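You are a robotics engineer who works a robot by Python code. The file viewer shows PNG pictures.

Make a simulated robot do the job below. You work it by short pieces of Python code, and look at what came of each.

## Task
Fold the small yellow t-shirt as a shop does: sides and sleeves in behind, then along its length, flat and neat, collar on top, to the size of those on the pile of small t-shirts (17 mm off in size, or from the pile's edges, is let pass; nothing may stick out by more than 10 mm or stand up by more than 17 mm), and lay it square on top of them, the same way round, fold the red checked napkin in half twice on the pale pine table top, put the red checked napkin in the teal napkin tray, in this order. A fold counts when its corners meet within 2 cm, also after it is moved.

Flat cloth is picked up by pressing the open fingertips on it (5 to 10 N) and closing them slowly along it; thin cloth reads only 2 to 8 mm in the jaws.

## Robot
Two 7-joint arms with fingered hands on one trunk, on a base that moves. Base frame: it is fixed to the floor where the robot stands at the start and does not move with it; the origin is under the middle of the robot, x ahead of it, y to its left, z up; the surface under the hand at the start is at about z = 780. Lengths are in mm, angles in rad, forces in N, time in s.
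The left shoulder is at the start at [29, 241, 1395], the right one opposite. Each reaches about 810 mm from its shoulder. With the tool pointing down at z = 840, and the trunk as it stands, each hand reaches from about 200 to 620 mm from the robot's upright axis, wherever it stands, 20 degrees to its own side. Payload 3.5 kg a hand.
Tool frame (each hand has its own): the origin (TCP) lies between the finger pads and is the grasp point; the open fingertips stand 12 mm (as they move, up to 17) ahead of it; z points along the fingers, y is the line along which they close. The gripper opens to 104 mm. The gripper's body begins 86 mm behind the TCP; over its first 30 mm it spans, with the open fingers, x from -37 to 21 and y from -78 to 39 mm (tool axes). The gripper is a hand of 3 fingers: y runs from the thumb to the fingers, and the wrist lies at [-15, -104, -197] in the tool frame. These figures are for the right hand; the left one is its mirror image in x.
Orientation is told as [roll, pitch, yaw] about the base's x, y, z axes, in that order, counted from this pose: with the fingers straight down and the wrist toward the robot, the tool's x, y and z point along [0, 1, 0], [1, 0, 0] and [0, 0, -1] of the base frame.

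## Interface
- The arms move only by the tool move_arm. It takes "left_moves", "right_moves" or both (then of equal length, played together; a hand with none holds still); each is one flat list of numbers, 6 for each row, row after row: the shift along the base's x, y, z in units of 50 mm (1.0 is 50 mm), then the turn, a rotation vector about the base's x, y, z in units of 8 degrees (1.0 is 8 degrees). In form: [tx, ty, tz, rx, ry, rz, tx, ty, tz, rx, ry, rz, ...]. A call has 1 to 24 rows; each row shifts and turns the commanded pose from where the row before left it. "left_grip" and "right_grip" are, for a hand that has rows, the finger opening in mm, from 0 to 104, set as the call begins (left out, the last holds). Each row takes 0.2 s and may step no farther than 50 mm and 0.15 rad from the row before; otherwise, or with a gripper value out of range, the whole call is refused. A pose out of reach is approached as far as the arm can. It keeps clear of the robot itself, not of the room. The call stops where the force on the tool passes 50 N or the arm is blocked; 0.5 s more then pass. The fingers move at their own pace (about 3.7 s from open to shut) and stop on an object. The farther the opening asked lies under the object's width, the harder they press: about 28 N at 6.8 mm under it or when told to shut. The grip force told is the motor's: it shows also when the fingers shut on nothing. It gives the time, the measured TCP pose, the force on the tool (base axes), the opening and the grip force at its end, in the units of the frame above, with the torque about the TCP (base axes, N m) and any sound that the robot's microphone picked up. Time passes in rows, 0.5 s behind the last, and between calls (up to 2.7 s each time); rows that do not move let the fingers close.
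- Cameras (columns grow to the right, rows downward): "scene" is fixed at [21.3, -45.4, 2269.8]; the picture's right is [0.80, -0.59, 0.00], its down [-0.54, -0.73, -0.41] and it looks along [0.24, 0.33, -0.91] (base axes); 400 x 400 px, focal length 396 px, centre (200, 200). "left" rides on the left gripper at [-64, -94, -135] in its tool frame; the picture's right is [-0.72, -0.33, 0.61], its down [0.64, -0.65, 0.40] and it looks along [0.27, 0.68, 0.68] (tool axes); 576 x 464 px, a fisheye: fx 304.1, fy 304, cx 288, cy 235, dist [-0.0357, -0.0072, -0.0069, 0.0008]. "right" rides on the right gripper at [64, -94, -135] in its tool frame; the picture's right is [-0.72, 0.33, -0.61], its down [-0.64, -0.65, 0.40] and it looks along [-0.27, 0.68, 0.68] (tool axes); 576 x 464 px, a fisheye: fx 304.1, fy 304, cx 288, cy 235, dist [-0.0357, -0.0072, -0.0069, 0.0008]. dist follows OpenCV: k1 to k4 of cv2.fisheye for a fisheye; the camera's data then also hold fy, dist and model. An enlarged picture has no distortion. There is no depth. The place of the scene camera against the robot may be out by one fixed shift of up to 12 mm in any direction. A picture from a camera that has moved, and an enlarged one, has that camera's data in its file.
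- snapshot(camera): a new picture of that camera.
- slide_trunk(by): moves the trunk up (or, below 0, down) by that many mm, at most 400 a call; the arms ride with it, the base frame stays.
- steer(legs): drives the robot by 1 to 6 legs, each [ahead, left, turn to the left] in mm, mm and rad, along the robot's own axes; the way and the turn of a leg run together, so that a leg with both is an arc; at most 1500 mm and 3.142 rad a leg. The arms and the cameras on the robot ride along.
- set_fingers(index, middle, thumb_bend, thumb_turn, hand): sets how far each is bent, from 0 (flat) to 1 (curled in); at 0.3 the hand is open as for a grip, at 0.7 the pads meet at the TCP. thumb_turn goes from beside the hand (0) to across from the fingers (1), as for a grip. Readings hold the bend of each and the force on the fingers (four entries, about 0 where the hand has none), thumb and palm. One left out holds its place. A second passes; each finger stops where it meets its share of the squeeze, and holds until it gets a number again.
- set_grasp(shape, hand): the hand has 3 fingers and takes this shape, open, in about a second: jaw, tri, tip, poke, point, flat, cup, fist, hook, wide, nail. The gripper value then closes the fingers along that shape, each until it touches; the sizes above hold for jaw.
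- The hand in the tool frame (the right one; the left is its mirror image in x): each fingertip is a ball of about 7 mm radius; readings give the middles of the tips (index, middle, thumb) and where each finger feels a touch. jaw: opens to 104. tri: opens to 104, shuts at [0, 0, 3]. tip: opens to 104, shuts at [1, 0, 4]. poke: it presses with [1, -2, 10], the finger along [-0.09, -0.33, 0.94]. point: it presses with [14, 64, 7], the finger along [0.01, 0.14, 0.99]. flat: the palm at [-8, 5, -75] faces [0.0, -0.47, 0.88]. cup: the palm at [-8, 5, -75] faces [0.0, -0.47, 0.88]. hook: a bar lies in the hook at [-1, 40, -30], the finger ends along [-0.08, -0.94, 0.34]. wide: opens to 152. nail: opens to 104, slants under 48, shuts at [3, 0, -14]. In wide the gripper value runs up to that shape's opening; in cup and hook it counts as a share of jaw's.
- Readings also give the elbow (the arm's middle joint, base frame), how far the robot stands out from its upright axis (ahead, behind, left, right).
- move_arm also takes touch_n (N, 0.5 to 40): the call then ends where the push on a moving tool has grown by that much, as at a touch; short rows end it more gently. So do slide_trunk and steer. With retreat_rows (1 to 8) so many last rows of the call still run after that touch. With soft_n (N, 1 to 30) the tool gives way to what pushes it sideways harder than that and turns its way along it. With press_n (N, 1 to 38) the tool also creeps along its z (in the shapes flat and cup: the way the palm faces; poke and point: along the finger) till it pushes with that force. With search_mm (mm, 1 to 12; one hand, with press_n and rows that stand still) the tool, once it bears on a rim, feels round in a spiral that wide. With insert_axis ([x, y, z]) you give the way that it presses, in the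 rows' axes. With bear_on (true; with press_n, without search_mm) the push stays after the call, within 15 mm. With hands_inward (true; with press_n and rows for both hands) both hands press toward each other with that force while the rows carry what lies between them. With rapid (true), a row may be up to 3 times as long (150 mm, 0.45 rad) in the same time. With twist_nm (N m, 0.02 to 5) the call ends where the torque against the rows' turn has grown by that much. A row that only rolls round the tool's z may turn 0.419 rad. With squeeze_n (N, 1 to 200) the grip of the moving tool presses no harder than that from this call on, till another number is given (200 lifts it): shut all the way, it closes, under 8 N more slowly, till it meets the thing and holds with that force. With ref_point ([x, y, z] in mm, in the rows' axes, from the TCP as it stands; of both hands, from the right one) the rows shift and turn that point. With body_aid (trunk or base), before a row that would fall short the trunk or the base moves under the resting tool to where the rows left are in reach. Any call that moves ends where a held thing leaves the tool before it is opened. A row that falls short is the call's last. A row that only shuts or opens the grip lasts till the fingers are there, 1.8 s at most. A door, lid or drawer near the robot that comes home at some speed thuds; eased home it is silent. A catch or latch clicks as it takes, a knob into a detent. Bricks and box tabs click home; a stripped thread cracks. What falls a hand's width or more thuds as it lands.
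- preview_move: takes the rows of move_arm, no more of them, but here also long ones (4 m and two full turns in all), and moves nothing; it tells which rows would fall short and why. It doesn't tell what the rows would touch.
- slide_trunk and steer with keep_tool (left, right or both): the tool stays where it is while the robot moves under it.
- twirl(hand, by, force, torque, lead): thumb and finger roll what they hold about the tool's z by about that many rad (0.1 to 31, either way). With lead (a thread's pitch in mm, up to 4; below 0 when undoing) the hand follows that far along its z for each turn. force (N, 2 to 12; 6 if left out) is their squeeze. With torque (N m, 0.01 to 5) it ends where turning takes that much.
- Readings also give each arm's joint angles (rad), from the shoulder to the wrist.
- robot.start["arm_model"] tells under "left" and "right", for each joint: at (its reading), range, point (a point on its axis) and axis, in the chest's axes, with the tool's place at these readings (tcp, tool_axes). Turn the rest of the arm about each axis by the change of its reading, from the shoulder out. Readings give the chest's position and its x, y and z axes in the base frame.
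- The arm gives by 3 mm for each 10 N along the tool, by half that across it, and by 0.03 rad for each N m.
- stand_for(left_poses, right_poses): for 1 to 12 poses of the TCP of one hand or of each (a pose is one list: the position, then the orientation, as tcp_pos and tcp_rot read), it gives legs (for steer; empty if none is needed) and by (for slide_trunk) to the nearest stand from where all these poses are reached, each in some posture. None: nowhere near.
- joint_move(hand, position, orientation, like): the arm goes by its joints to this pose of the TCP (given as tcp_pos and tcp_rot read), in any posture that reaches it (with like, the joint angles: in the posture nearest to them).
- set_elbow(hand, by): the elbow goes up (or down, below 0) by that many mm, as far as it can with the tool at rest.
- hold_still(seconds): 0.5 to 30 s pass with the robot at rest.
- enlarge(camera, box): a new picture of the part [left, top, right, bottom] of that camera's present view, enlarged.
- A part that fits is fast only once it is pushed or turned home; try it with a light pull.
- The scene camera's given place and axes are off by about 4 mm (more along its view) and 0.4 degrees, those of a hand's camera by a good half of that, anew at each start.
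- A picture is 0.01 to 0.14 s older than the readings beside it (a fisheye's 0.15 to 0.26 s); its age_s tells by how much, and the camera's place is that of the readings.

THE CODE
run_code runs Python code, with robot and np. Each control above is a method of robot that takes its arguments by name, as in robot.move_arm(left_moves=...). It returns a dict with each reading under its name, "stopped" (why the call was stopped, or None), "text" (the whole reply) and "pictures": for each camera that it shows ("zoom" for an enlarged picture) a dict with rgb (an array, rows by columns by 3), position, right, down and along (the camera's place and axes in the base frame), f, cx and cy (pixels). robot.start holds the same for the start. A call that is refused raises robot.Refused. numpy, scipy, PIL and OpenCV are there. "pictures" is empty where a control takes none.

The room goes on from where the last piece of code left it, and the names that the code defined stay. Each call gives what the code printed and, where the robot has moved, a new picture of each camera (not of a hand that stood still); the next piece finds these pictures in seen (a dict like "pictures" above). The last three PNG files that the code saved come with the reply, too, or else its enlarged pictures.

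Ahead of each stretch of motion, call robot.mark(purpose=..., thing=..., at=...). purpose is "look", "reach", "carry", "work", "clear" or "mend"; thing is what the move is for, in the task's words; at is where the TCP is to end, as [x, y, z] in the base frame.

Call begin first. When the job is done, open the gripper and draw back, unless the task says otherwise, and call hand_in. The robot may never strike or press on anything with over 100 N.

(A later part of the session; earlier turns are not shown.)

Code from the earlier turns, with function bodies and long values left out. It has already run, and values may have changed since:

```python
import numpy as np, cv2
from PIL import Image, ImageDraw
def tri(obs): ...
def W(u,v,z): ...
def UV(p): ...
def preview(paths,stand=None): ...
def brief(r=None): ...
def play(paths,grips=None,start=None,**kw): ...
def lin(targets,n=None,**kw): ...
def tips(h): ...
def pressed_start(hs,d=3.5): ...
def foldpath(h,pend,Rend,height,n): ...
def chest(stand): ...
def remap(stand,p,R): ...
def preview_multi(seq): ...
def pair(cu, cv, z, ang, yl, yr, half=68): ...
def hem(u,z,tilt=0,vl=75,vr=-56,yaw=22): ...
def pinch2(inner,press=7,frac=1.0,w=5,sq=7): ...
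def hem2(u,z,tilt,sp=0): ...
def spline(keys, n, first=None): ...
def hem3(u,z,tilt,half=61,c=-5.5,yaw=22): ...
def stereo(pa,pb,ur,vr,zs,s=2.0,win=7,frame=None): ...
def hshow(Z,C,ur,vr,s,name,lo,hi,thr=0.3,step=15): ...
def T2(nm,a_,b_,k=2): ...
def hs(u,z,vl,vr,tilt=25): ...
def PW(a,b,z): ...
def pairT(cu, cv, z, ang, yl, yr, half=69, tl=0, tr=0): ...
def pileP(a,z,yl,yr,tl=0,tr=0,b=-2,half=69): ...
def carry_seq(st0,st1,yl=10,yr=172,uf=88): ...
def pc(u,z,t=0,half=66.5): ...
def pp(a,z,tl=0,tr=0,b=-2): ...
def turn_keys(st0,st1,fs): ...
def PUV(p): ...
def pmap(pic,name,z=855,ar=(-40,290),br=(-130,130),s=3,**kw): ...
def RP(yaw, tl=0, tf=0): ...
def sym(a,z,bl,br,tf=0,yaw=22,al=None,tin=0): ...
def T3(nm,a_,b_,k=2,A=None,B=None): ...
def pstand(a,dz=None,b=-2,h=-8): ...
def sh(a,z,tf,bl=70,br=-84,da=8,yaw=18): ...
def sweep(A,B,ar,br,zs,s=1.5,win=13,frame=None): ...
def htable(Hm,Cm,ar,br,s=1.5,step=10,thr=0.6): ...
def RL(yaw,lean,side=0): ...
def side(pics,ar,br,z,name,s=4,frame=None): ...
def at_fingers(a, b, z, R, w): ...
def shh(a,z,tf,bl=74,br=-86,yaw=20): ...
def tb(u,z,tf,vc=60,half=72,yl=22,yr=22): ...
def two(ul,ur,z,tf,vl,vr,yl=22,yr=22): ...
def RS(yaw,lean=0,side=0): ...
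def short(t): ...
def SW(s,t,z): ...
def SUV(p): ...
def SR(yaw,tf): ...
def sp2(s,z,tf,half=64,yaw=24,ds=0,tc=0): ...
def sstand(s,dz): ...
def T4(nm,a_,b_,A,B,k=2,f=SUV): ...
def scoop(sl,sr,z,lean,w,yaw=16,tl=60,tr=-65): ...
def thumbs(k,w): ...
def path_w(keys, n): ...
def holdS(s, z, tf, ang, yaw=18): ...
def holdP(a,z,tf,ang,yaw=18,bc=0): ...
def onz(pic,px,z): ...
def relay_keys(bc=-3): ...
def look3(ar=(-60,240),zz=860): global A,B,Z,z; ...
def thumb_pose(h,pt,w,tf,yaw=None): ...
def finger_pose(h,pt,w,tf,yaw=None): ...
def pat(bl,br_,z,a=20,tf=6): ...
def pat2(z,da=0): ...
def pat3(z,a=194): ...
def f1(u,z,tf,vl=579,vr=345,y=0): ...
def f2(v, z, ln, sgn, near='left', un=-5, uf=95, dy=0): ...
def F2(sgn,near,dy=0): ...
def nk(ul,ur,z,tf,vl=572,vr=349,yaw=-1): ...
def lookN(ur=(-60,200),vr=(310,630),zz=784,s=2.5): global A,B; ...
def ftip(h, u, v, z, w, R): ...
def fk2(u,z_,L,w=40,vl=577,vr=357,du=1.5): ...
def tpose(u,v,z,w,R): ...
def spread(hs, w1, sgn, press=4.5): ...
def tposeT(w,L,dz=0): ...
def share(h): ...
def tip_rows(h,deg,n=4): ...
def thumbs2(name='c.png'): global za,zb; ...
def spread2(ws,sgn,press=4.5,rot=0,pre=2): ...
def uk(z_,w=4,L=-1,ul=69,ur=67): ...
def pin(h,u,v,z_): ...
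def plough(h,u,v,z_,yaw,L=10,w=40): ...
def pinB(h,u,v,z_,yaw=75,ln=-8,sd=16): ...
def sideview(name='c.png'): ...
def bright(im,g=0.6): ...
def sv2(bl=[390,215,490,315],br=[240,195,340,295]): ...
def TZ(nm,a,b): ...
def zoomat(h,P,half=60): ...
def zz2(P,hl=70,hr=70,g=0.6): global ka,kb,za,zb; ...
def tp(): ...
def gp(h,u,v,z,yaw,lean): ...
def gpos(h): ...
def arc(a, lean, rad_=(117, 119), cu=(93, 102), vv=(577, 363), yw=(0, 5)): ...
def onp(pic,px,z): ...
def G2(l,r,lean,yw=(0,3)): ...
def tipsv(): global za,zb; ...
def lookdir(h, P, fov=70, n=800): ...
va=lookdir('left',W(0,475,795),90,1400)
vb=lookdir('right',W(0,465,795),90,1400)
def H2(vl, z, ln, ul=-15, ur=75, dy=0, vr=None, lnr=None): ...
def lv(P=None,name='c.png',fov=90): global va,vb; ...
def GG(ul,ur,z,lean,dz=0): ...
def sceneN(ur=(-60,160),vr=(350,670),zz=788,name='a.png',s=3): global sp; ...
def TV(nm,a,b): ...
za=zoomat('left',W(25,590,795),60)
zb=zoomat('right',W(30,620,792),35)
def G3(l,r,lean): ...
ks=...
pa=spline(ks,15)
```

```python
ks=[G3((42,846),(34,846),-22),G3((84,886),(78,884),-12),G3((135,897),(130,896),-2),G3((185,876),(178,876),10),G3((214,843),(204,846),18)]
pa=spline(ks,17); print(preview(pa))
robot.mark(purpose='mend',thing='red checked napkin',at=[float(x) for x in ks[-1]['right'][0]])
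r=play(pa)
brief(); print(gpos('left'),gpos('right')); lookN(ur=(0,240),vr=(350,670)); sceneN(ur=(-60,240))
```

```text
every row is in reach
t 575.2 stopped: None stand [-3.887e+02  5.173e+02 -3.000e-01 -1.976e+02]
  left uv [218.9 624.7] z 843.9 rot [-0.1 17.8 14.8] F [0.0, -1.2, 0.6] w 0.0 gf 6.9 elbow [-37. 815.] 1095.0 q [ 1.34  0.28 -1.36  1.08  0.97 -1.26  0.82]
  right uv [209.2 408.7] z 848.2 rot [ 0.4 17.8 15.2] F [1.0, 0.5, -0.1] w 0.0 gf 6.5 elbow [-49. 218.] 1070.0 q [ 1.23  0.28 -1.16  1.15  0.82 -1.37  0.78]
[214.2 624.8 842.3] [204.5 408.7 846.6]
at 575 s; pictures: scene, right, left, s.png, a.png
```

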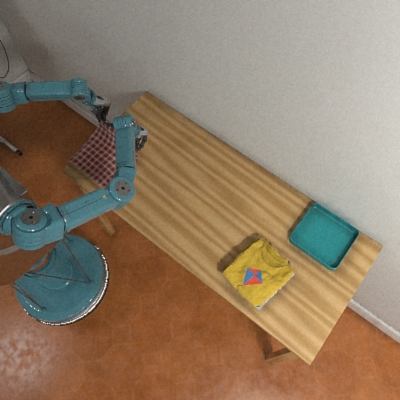

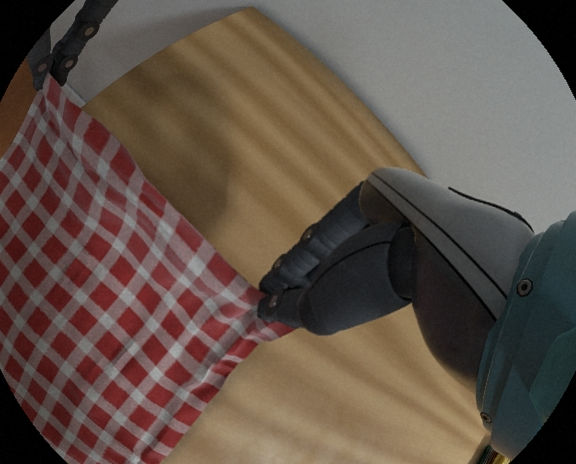

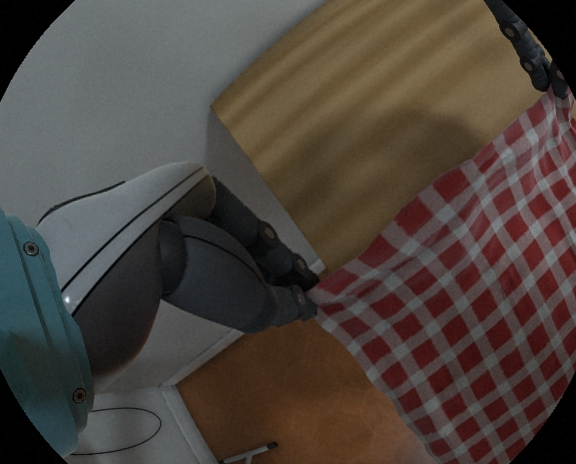

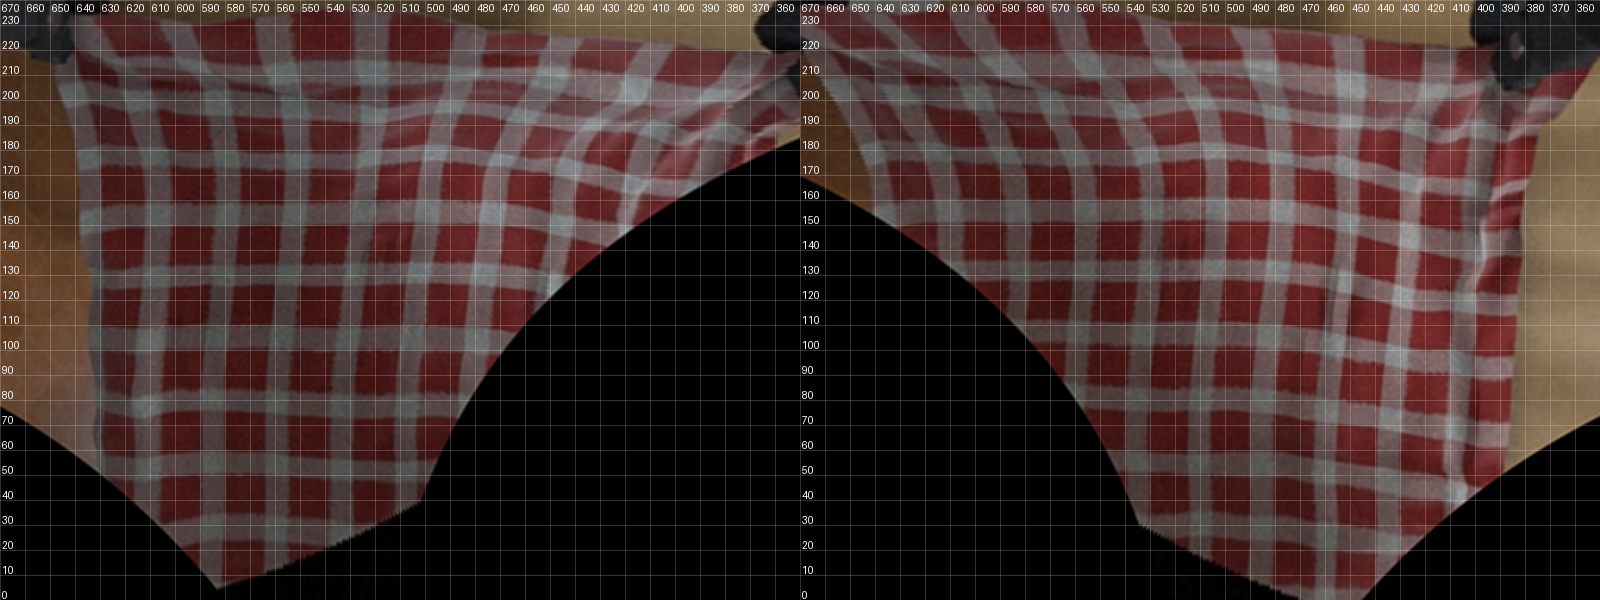

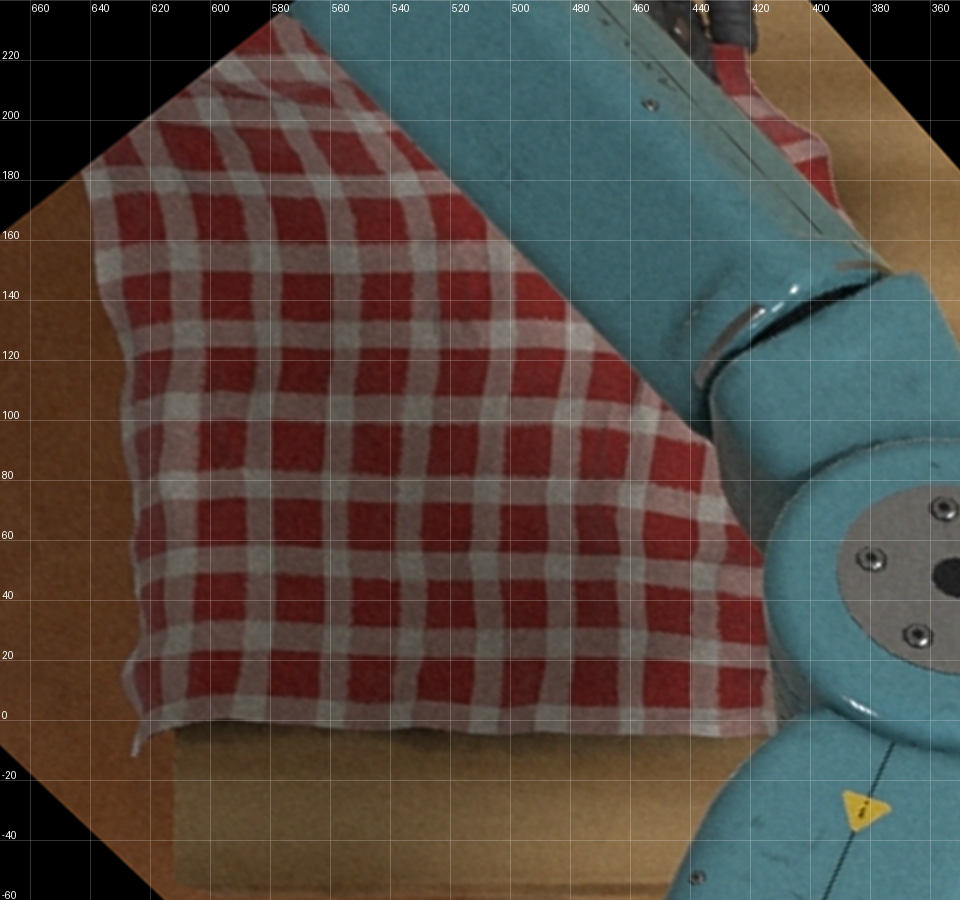

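```python
ks=[G3((190,860),(180,867),12),G3((160,876),(150,885),5),G3((128,880),(118,889),-3),G3((94,873),(82,879),-12),G3((60,856),(48,859),-20),G3((38,833),(26,835),-26),G3((25,806),(14,807),-30)]
pa=spline(ks,21); print(preview(pa))
robot.mark(purpose='work',thing='red checked napkin',at=[float(x) for x in ks[-1]['right'][0]])
r=play(pa)
brief(); print(gpos('left'),gpos('right')); sceneN(); lookN(ur=(-40,160),vr=(350,670)); lv(W(30,517,795))
```

```text
every row is in reach
t 580.0 stopped: None stand [-3.886e+02  5.174e+02 -3.000e-01 -1.986e+02]
  left uv [ 26.9 625.1] z 810.6 rot [  0.  -29.8  15.3] F [-0.2, 0.0, -1.7] w 0.0 gf 7.3 elbow [-134.  908.] 1005.0 q [ 0.93  0.61 -1.86  2.14 -0.52 -1.65  1.81]
  right uv [ 15.2 410. ] z 810.7 rot [ -0.1 -30.1  15.1] F [-1.0, -0.2, -0.2] w 0.0 gf 7.3 elbow [-178.  120.] 977.0 q [ 0.72  0.64 -1.67  2.16 -0.64 -1.58  1.66]
[ 24.9 625.1 806. ] [ 13.3 410.  806.1]
at 580 s; pictures: scene, right, left, a.png, s.png, c.png
```

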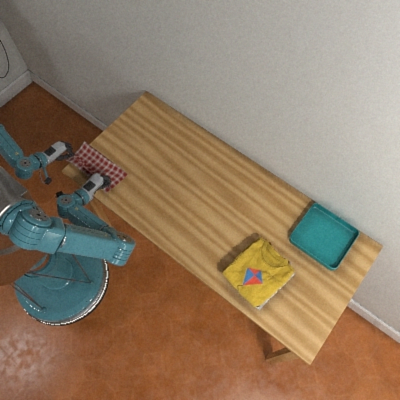

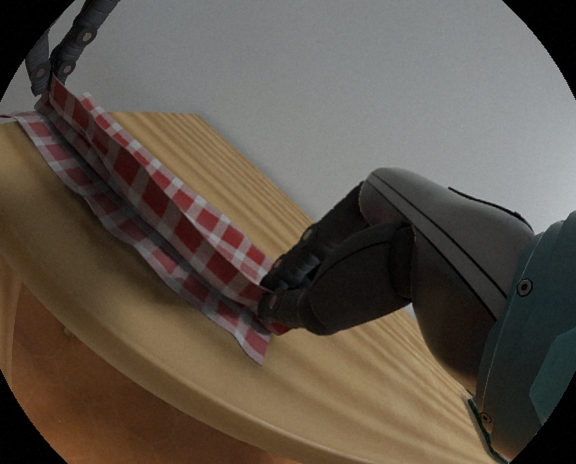

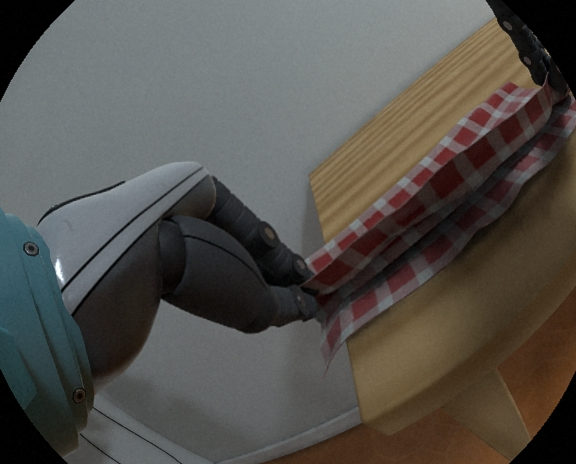

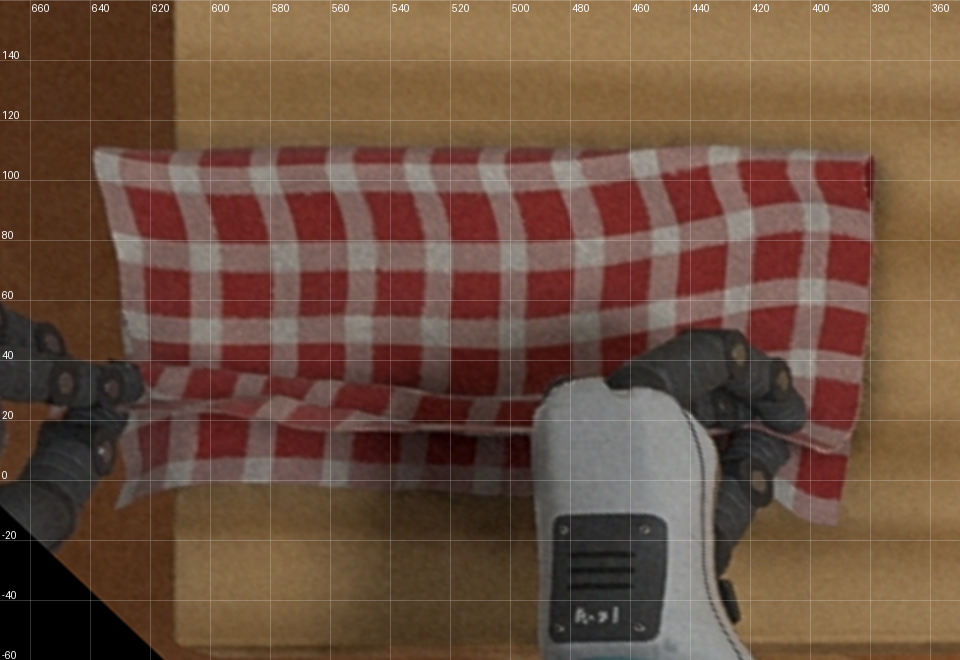

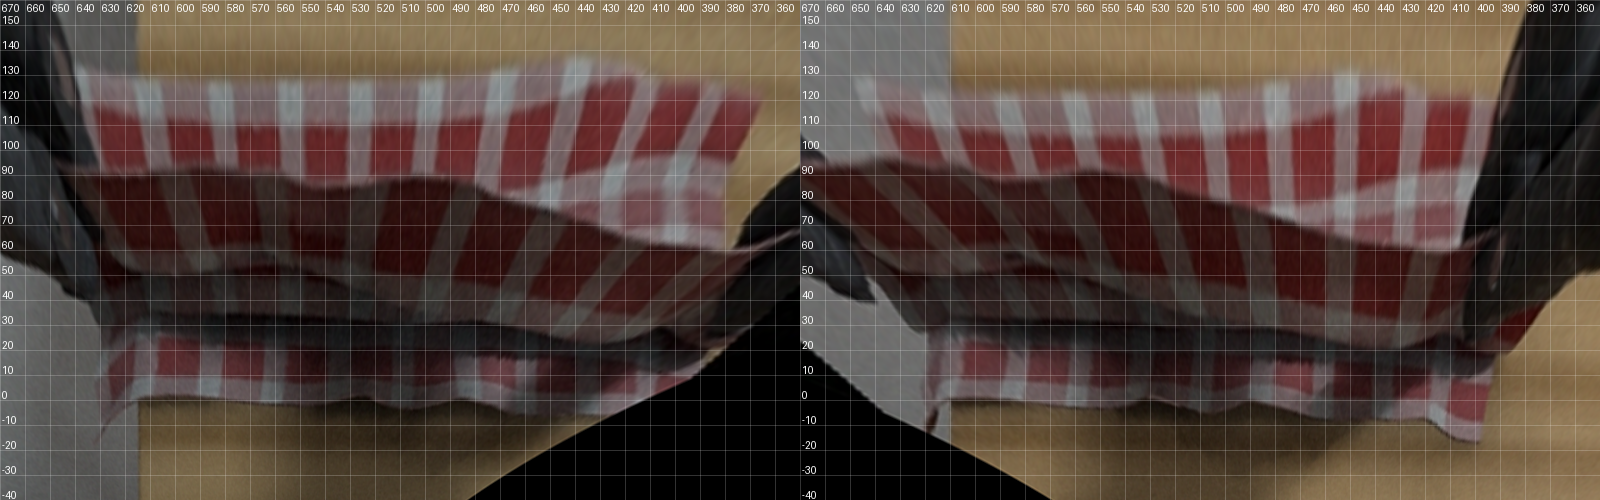

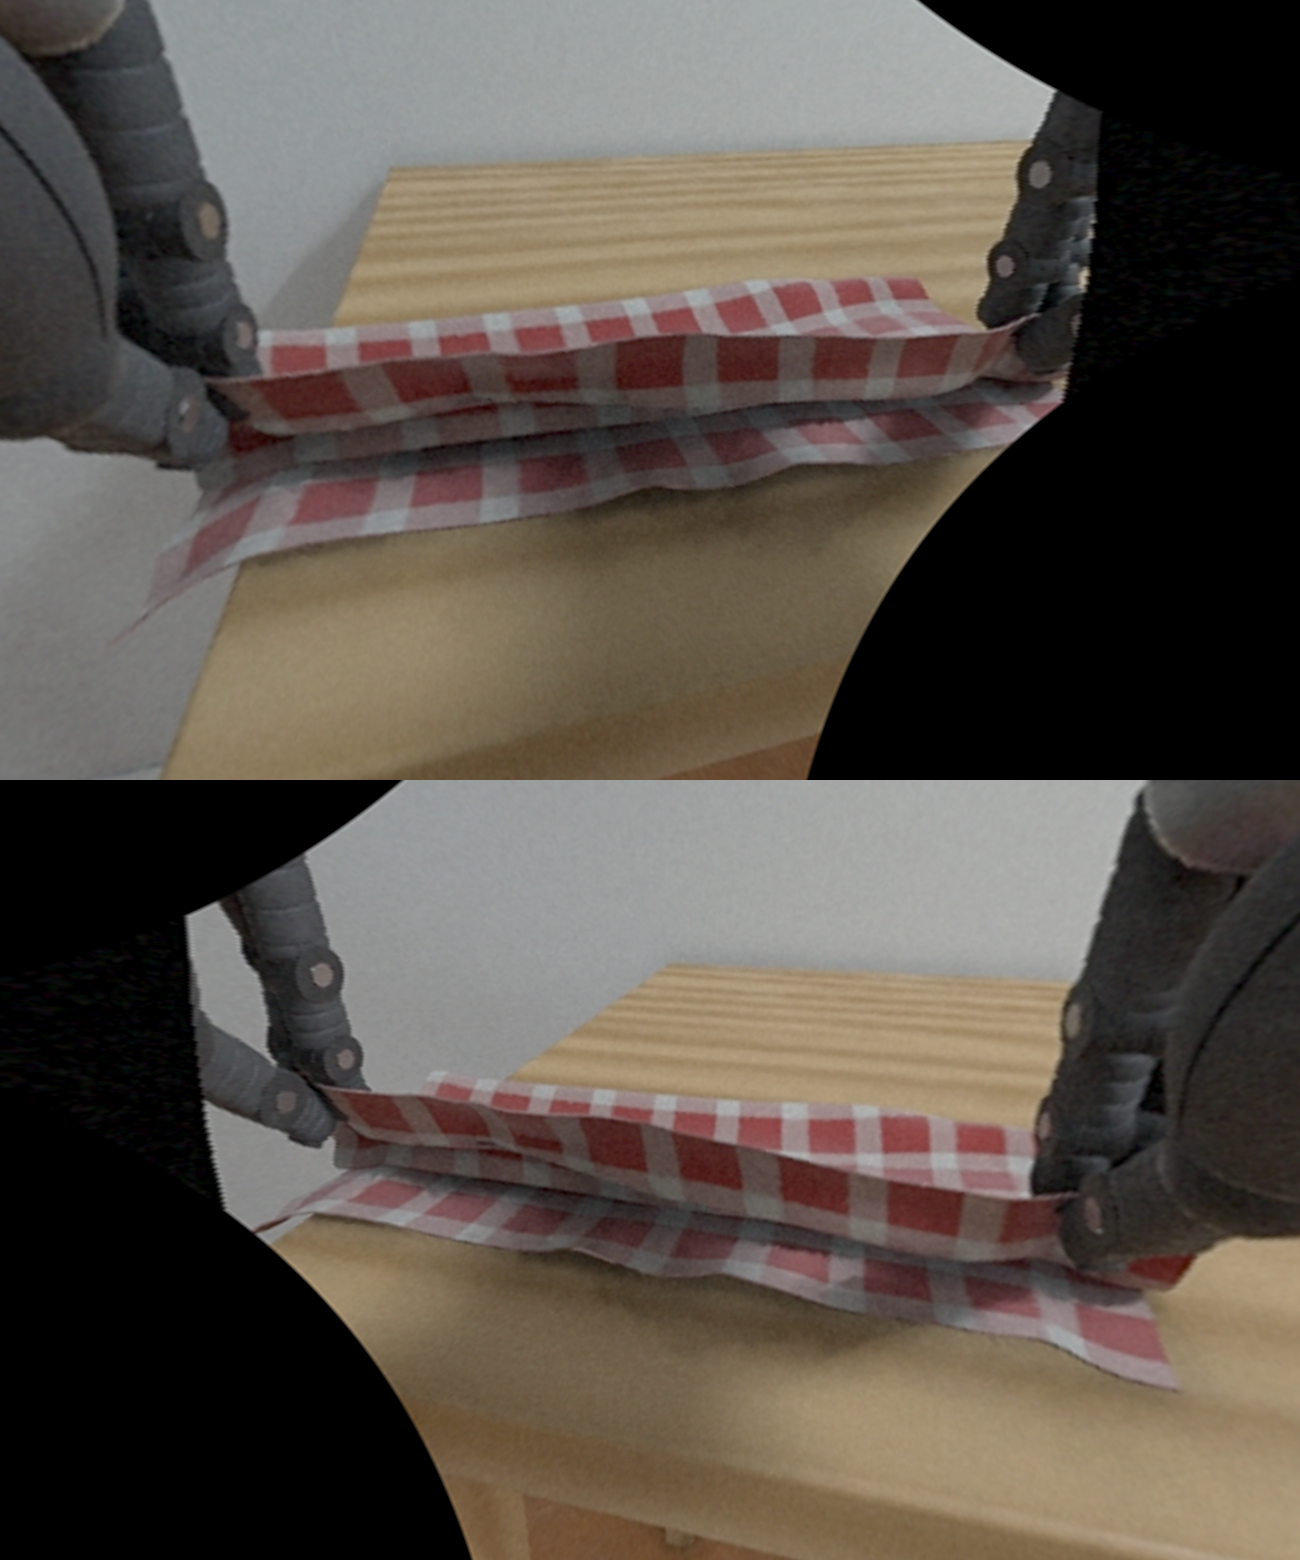

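```python
ks=[G3((52,838),(42,838),-22),G3((95,880),(86,880),-12),G3((140,892),(132,892),-2),G3((178,874),(168,876),8),G3((196,856),(184,860),12)]
pa=spline(ks,14)
kb=[G3((165,872),(153,876),6),G3((135,880),(123,883),-2),G3((112,874),(100,877),-8),G3((85,852),(72,854),-16),G3((59,830),(45,831),-24),G3((31,805),(17,806),-30)]
pb=spline(kb,19,first=ks[-1])
for h in pa: pa[h]+=pb[h]
robot.mark(purpose='mend',thing='red checked napkin',at=[float(x) for x in kb[-1]['right'][0]])
r=play(pa)
brief(); print(gpos('left'),gpos('right')); sceneN(); lookN(ur=(-40,160),vr=(350,670)); lv(W(30,517,795))
```

```text
t 588.2 stopped: None stand [-3.887e+02  5.173e+02 -3.000e-01 -1.980e+02]
  left uv [ 33.4 626.4] z 809.3 rot [  0.  -29.8  15.1] F [-0.1, -1.0, -1.5] w 0.0 gf 6.5 elbow [-136.  910.] 1005.0 q [ 0.92  0.62 -1.84  2.13 -0.52 -1.61  1.8 ]
  right uv [ 19.6 409.7] z 811.4 rot [  0.  -29.7  15. ] F [-1.3, 0.6, -0.1] w 0.0 gf 6.7 elbow [-175.  119.] 979.0 q [ 0.73  0.64 -1.66  2.16 -0.62 -1.57  1.66]
[ 31.5 626.4 804.7] [ 17.6 409.7 806.8]
at 588 s; pictures: scene, right, left, a.png, s.png, c.png
```

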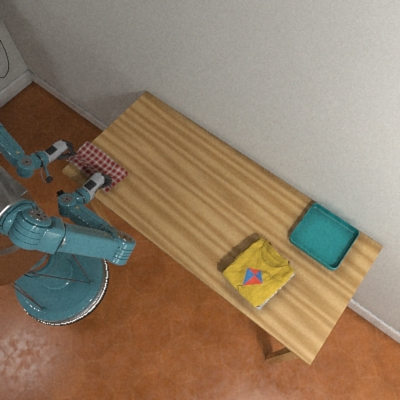

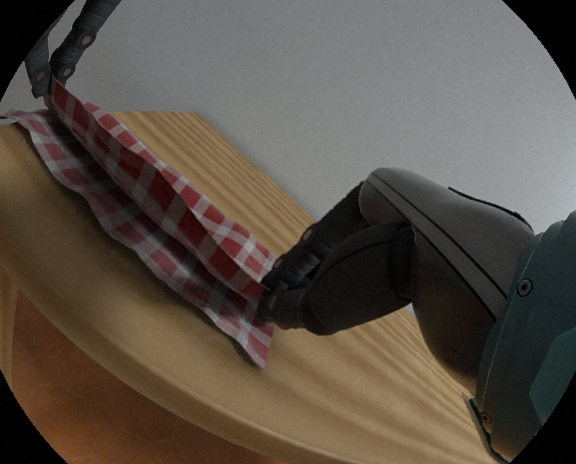

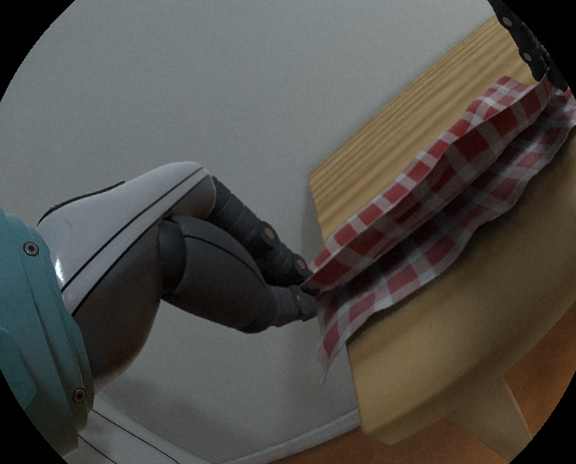

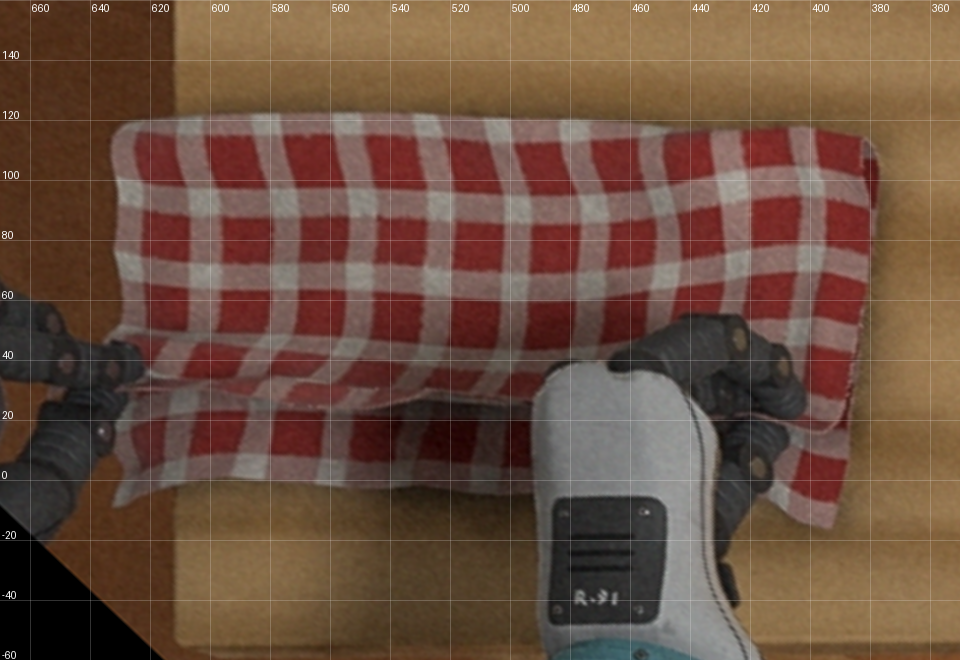

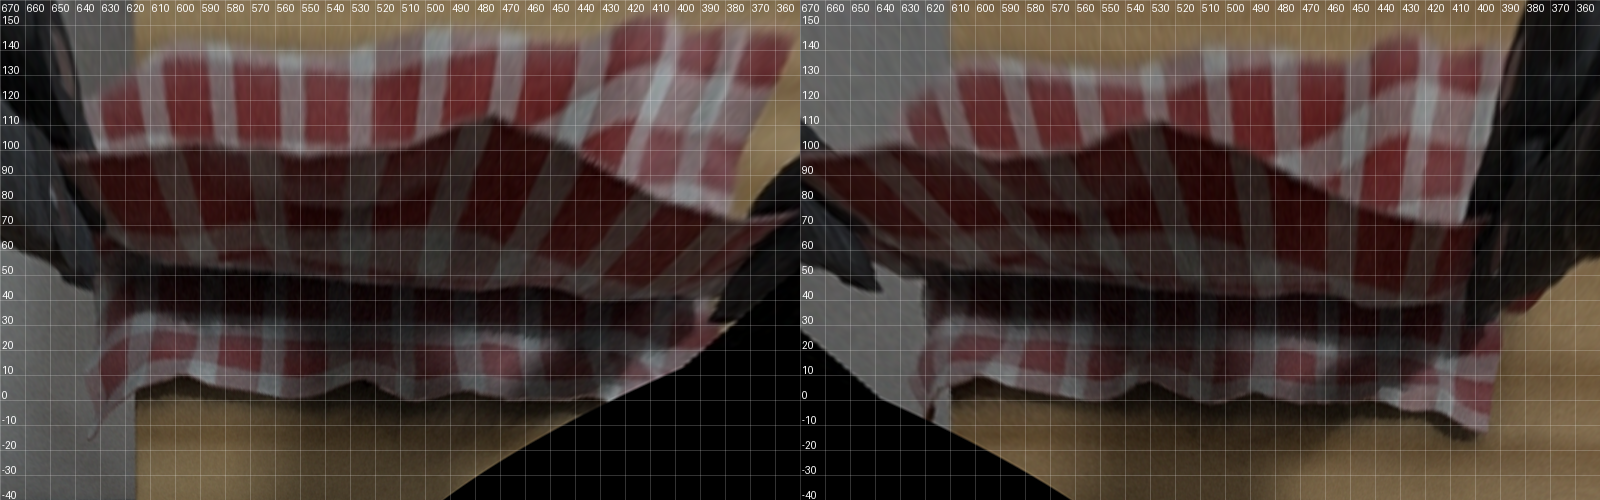

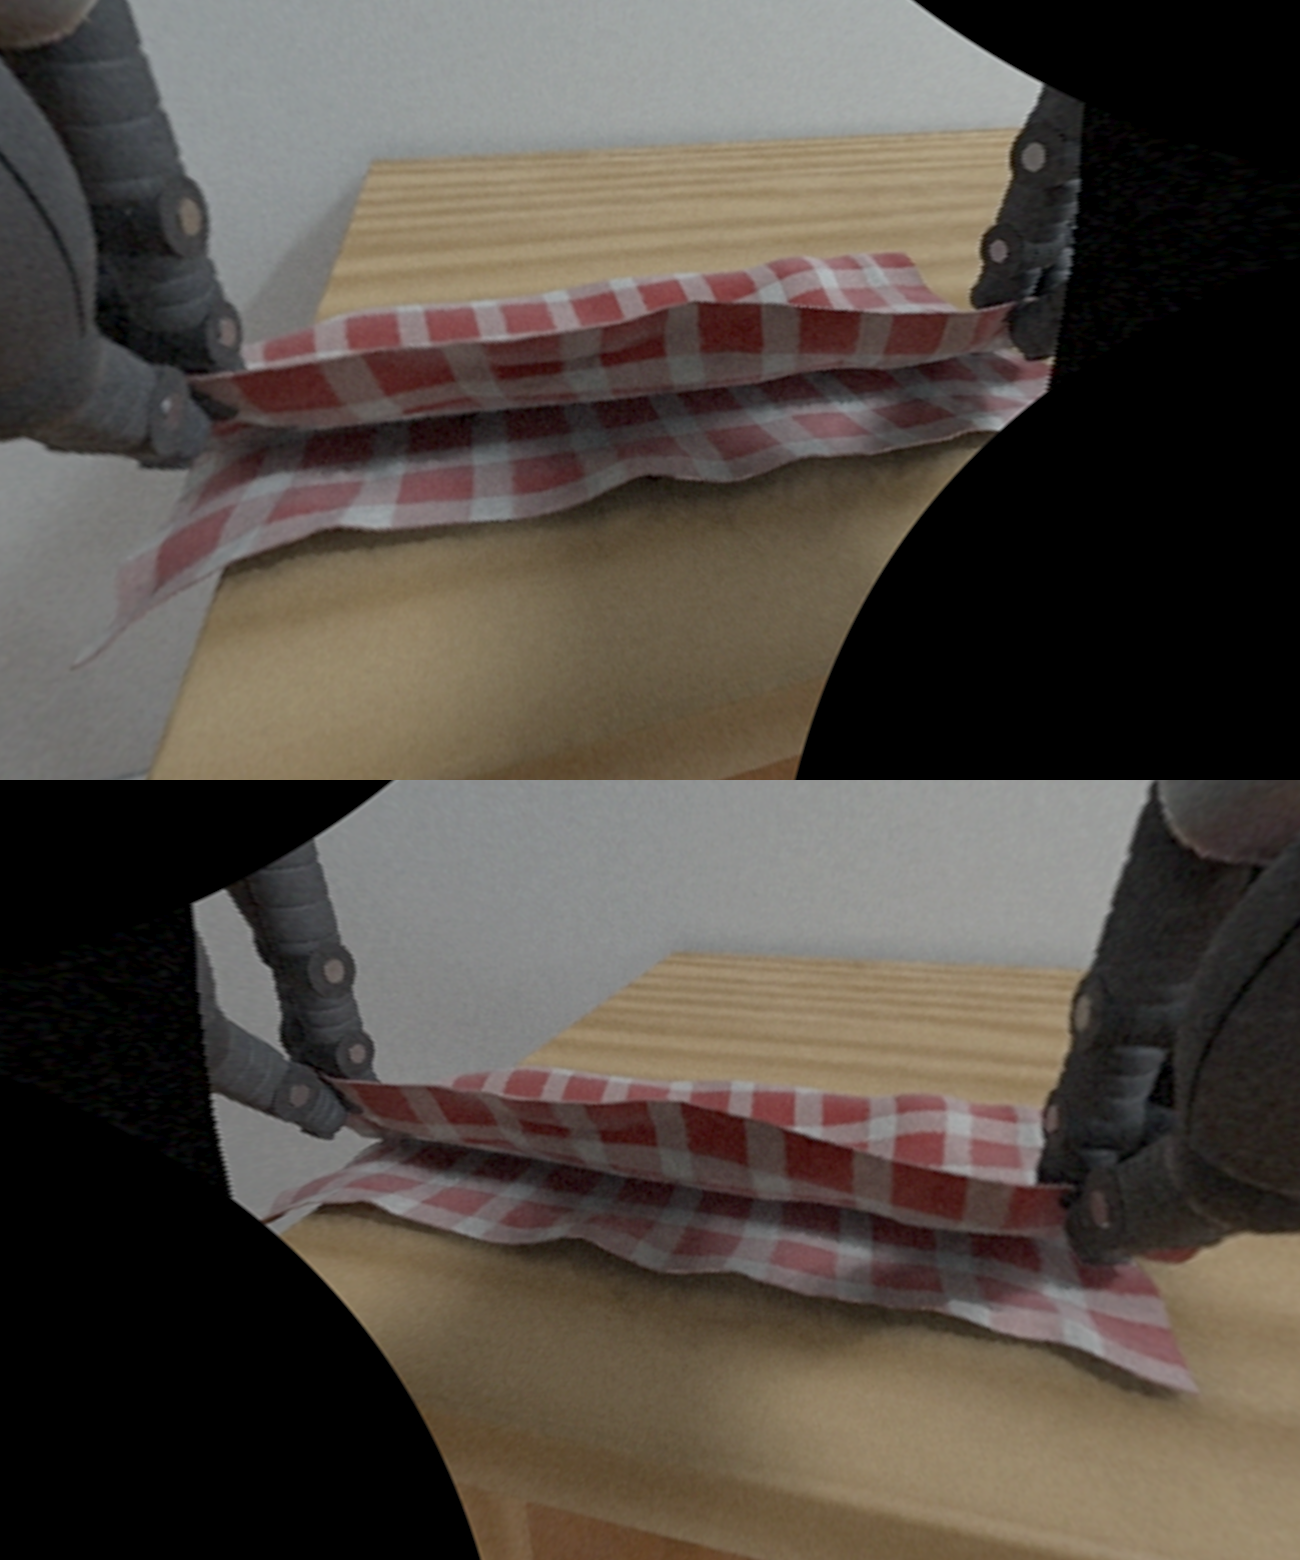

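```python
def G4(l,r,lean,vv=(626,409)): return G2((l[0],vv[0],l[1]),(r[0],vv[1],r[1]),lean,yw=(-2,-2))
k=G4((17,794),(4,796),-40)
pa=lin(k,6); print(preview(pa))
robot.mark(purpose='work',thing='red checked napkin',at=[float(x) for x in k['right'][0]])
r=play(pa)
brief(); print(gpos('left'),gpos('right')); tp(); sceneN(); lookN(ur=(-40,160),vr=(350,670)); lv(W(30,517,795))
```

```text
every row is in reach
t 589.7 stopped: None stand [-3.886e+02  5.174e+02 -3.000e-01 -1.986e+02]
  left uv [ 18.2 625.6] z 799.3 rot [ -0.3 -40.3  13.1] F [0.0, -1.7, -2.9] w 0.0 gf 7.0 elbow [-150.  905.] 988.0 q [ 0.85  0.6  -1.95  2.03 -0.82 -1.66  1.9 ]
  right uv [  5.  408.6] z 800.2 rot [ -0.1 -40.1  13.1] F [-2.1, 1.2, -0.5] w 0.0 gf 7.4 elbow [-194.  132.] 959.0 q [ 0.64  0.59 -1.74  2.04 -0.92 -1.63  1.77]
[ 17.1 625.6 794.4] [  3.9 408.6 795.3]
left [array([ 19. , 618.8, 796.5]), array([ 21.8, 637.1, 796.1]), array([ 14.6, 627.6, 789.4])]
right [array([  8.8, 413.6, 798.6]), array([  8.1, 397.7, 796.7]), array([-2.000e-01,  4.079e+02,  7.907e+02])]
at 590 s; pictures: scene, right, left, a.png, s.png, c.png
```

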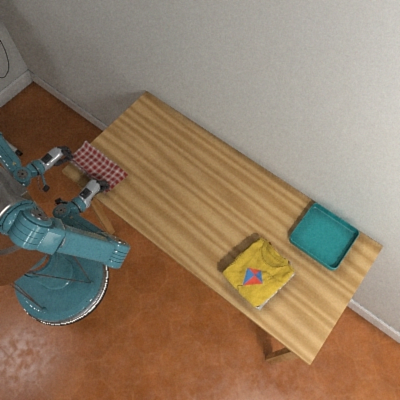

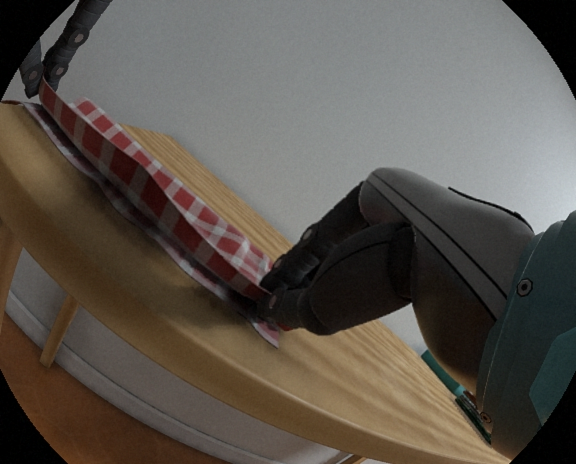

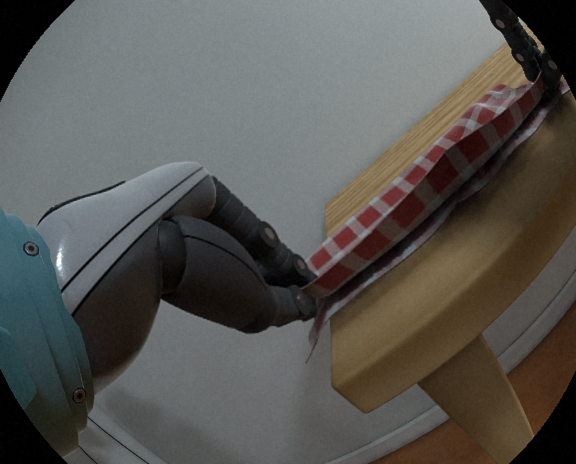

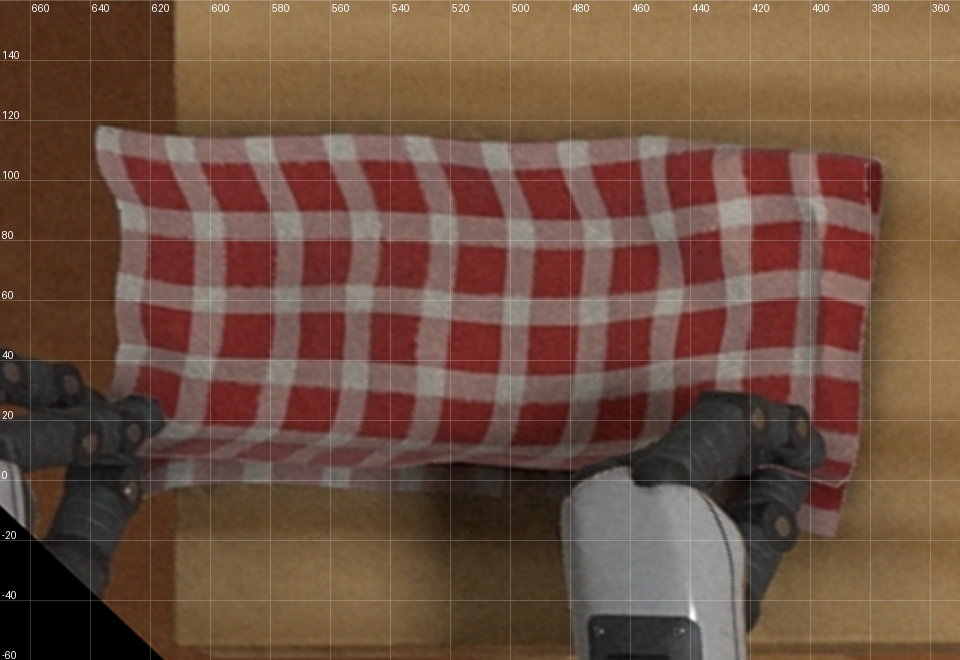

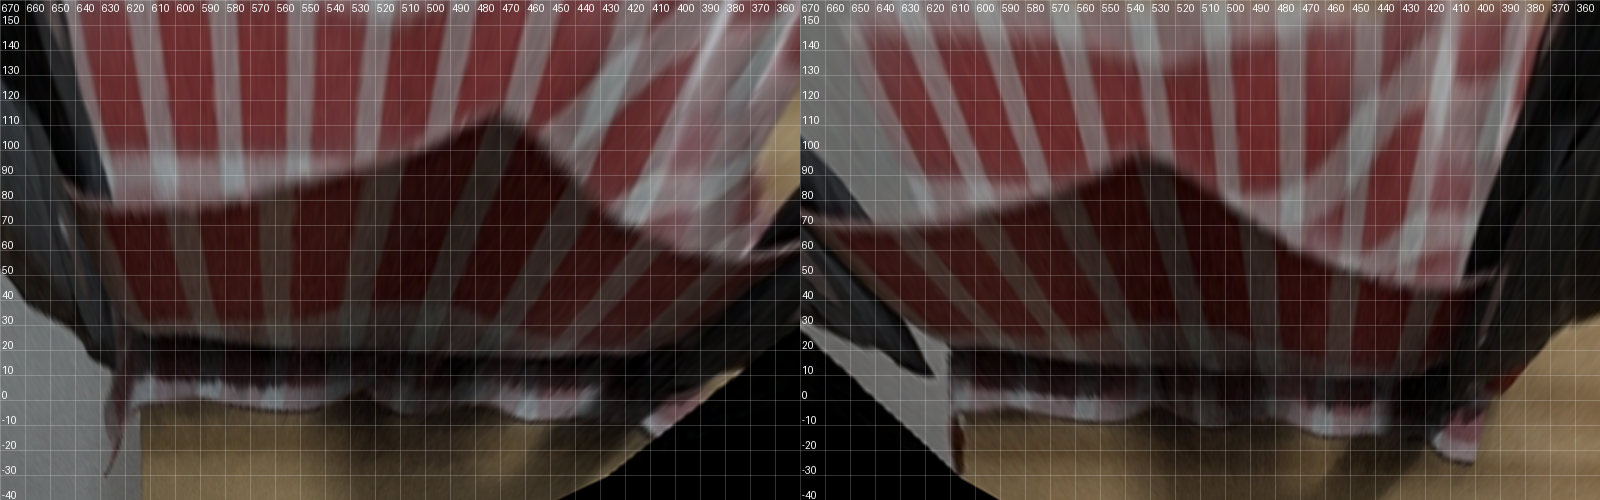

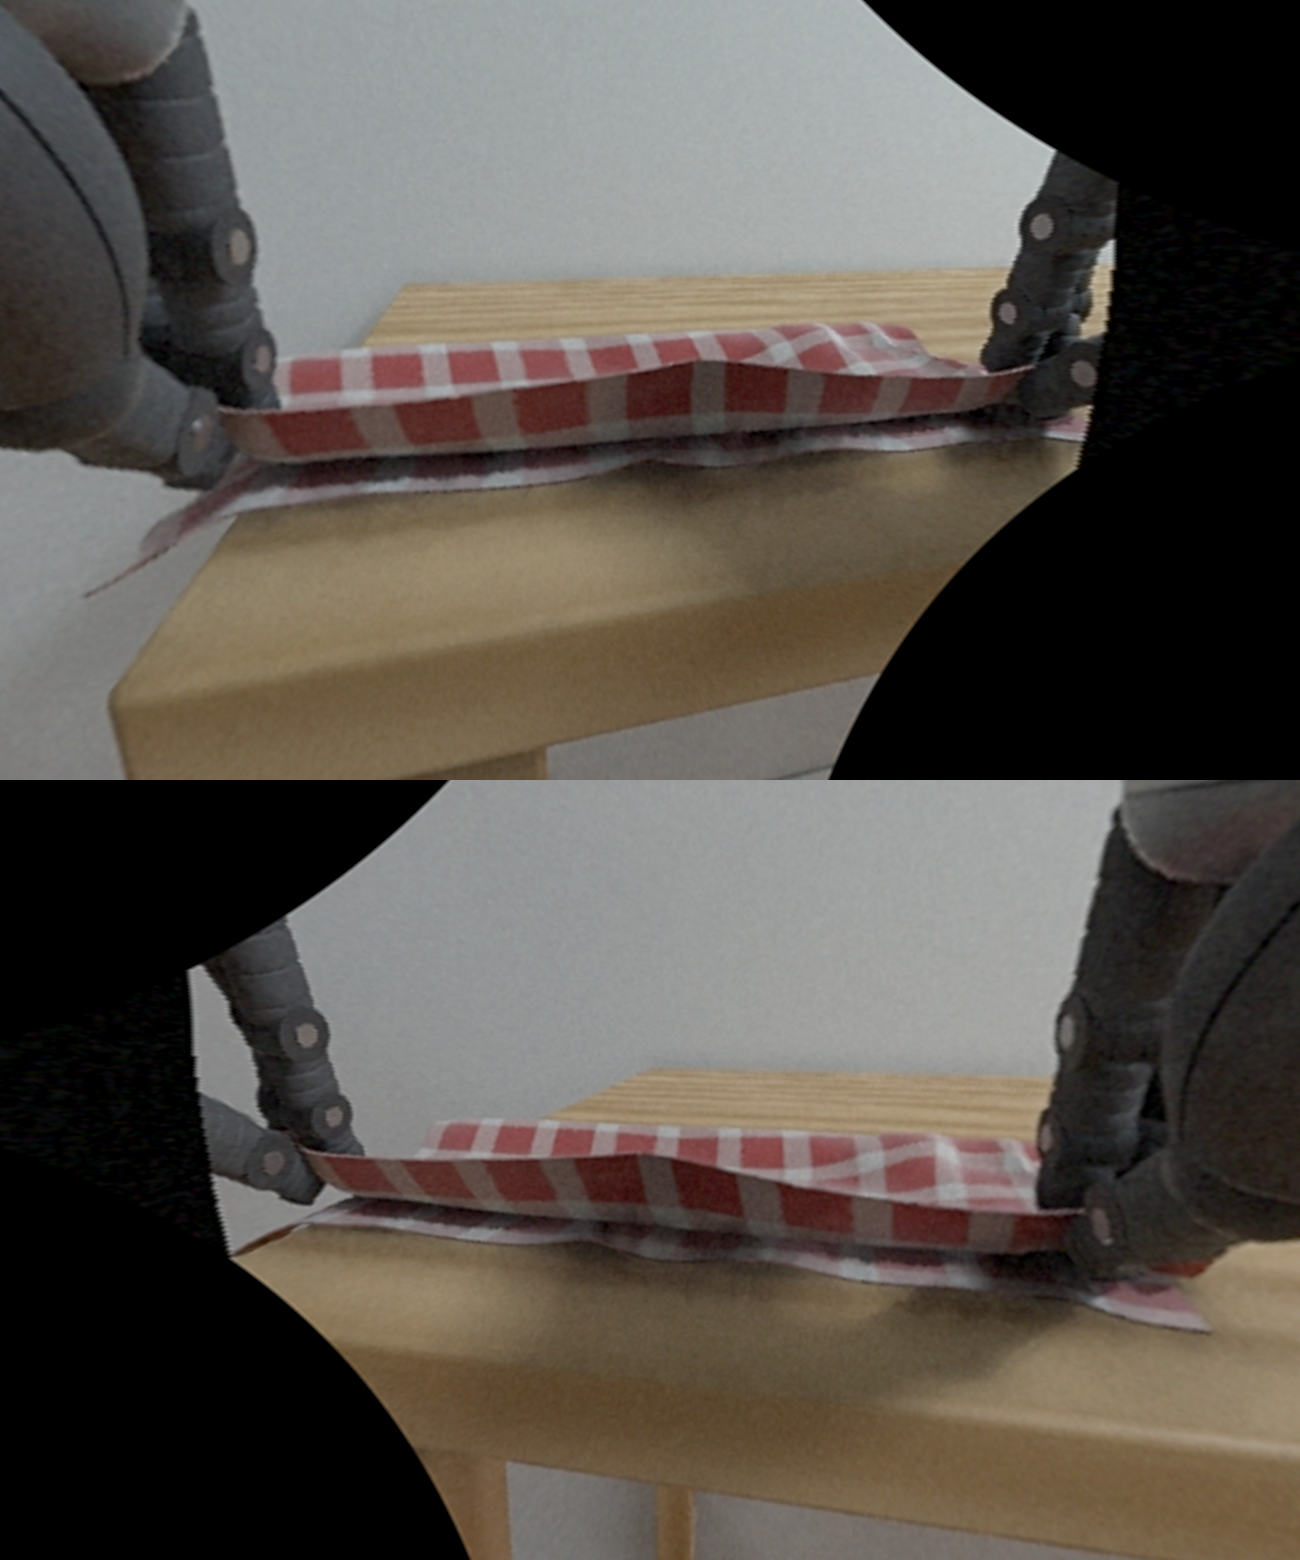

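```python
def fc(h):
    t=tips(h); m=(t[0]+t[1])/2; return np.r_[UV(m)[:2],m[2]]
F0={h:fc(h) for h in ('left','right')}; print(F0)
we=[-7,1,8,14,20,24,24]; Ls=[-36,-28,-20,-12,-6,-2,0]; zs=[797.5,799,799,798,796,794,793]
pa={h:[plough(h,F0[h][0],F0[h][1],z_,-2,L=L_,w=w_) for w_,L_,z_ in zip(we,Ls,zs)] for h in F0}
print(preview(pa))
robot.mark(purpose='clear',thing='red checked napkin',at=[float(x) for x in pa['right'][-1][0]])
r=play(pa,grips={'left':24,'right':24})
brief(); tp(); sceneN(); lookN(ur=(-40,160),vr=(350,670)); lv(W(30,517,795))
```

```text
{'left': array([ 20.41274999, 627.96690983, 796.31193848]), 'right': array([  8.41997238, 405.62357709, 797.66845741])}
every row is in reach
t 591.5 stopped: None stand [-3.887e+02  5.173e+02 -3.000e-01 -1.980e+02]
  left uv [  1.  626.7] z 796.8 rot [ 0.2  0.2 12.9] F [0.1, 0.4, -0.3] w 24.8 gf 0.0 elbow [-116.  922.] 1038.0 q [ 1.05  0.66 -1.68  2.2   0.21 -1.5   1.61]
  right uv [-10.1 409.5] z 797.5 rot [ 0.3 -0.2 13. ] F [0.7, -0.3, 0.0] w 24.8 gf 0.1 elbow [-157.  121.] 992.0 q [ 0.79  0.64 -1.43  2.22  0.09 -1.61  1.49]
left [array([ 19.5, 619.3, 793.1]), array([ 20.8, 636.2, 792.9]), array([-19.4, 627.1, 794.1])]
right [array([  9.1, 414.1, 794.6]), array([  8. , 397.2, 793.7]), array([-30.3, 409.6, 794.4])]
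at 591 s; pictures: scene, right, left, a.png, s.png, c.png
```

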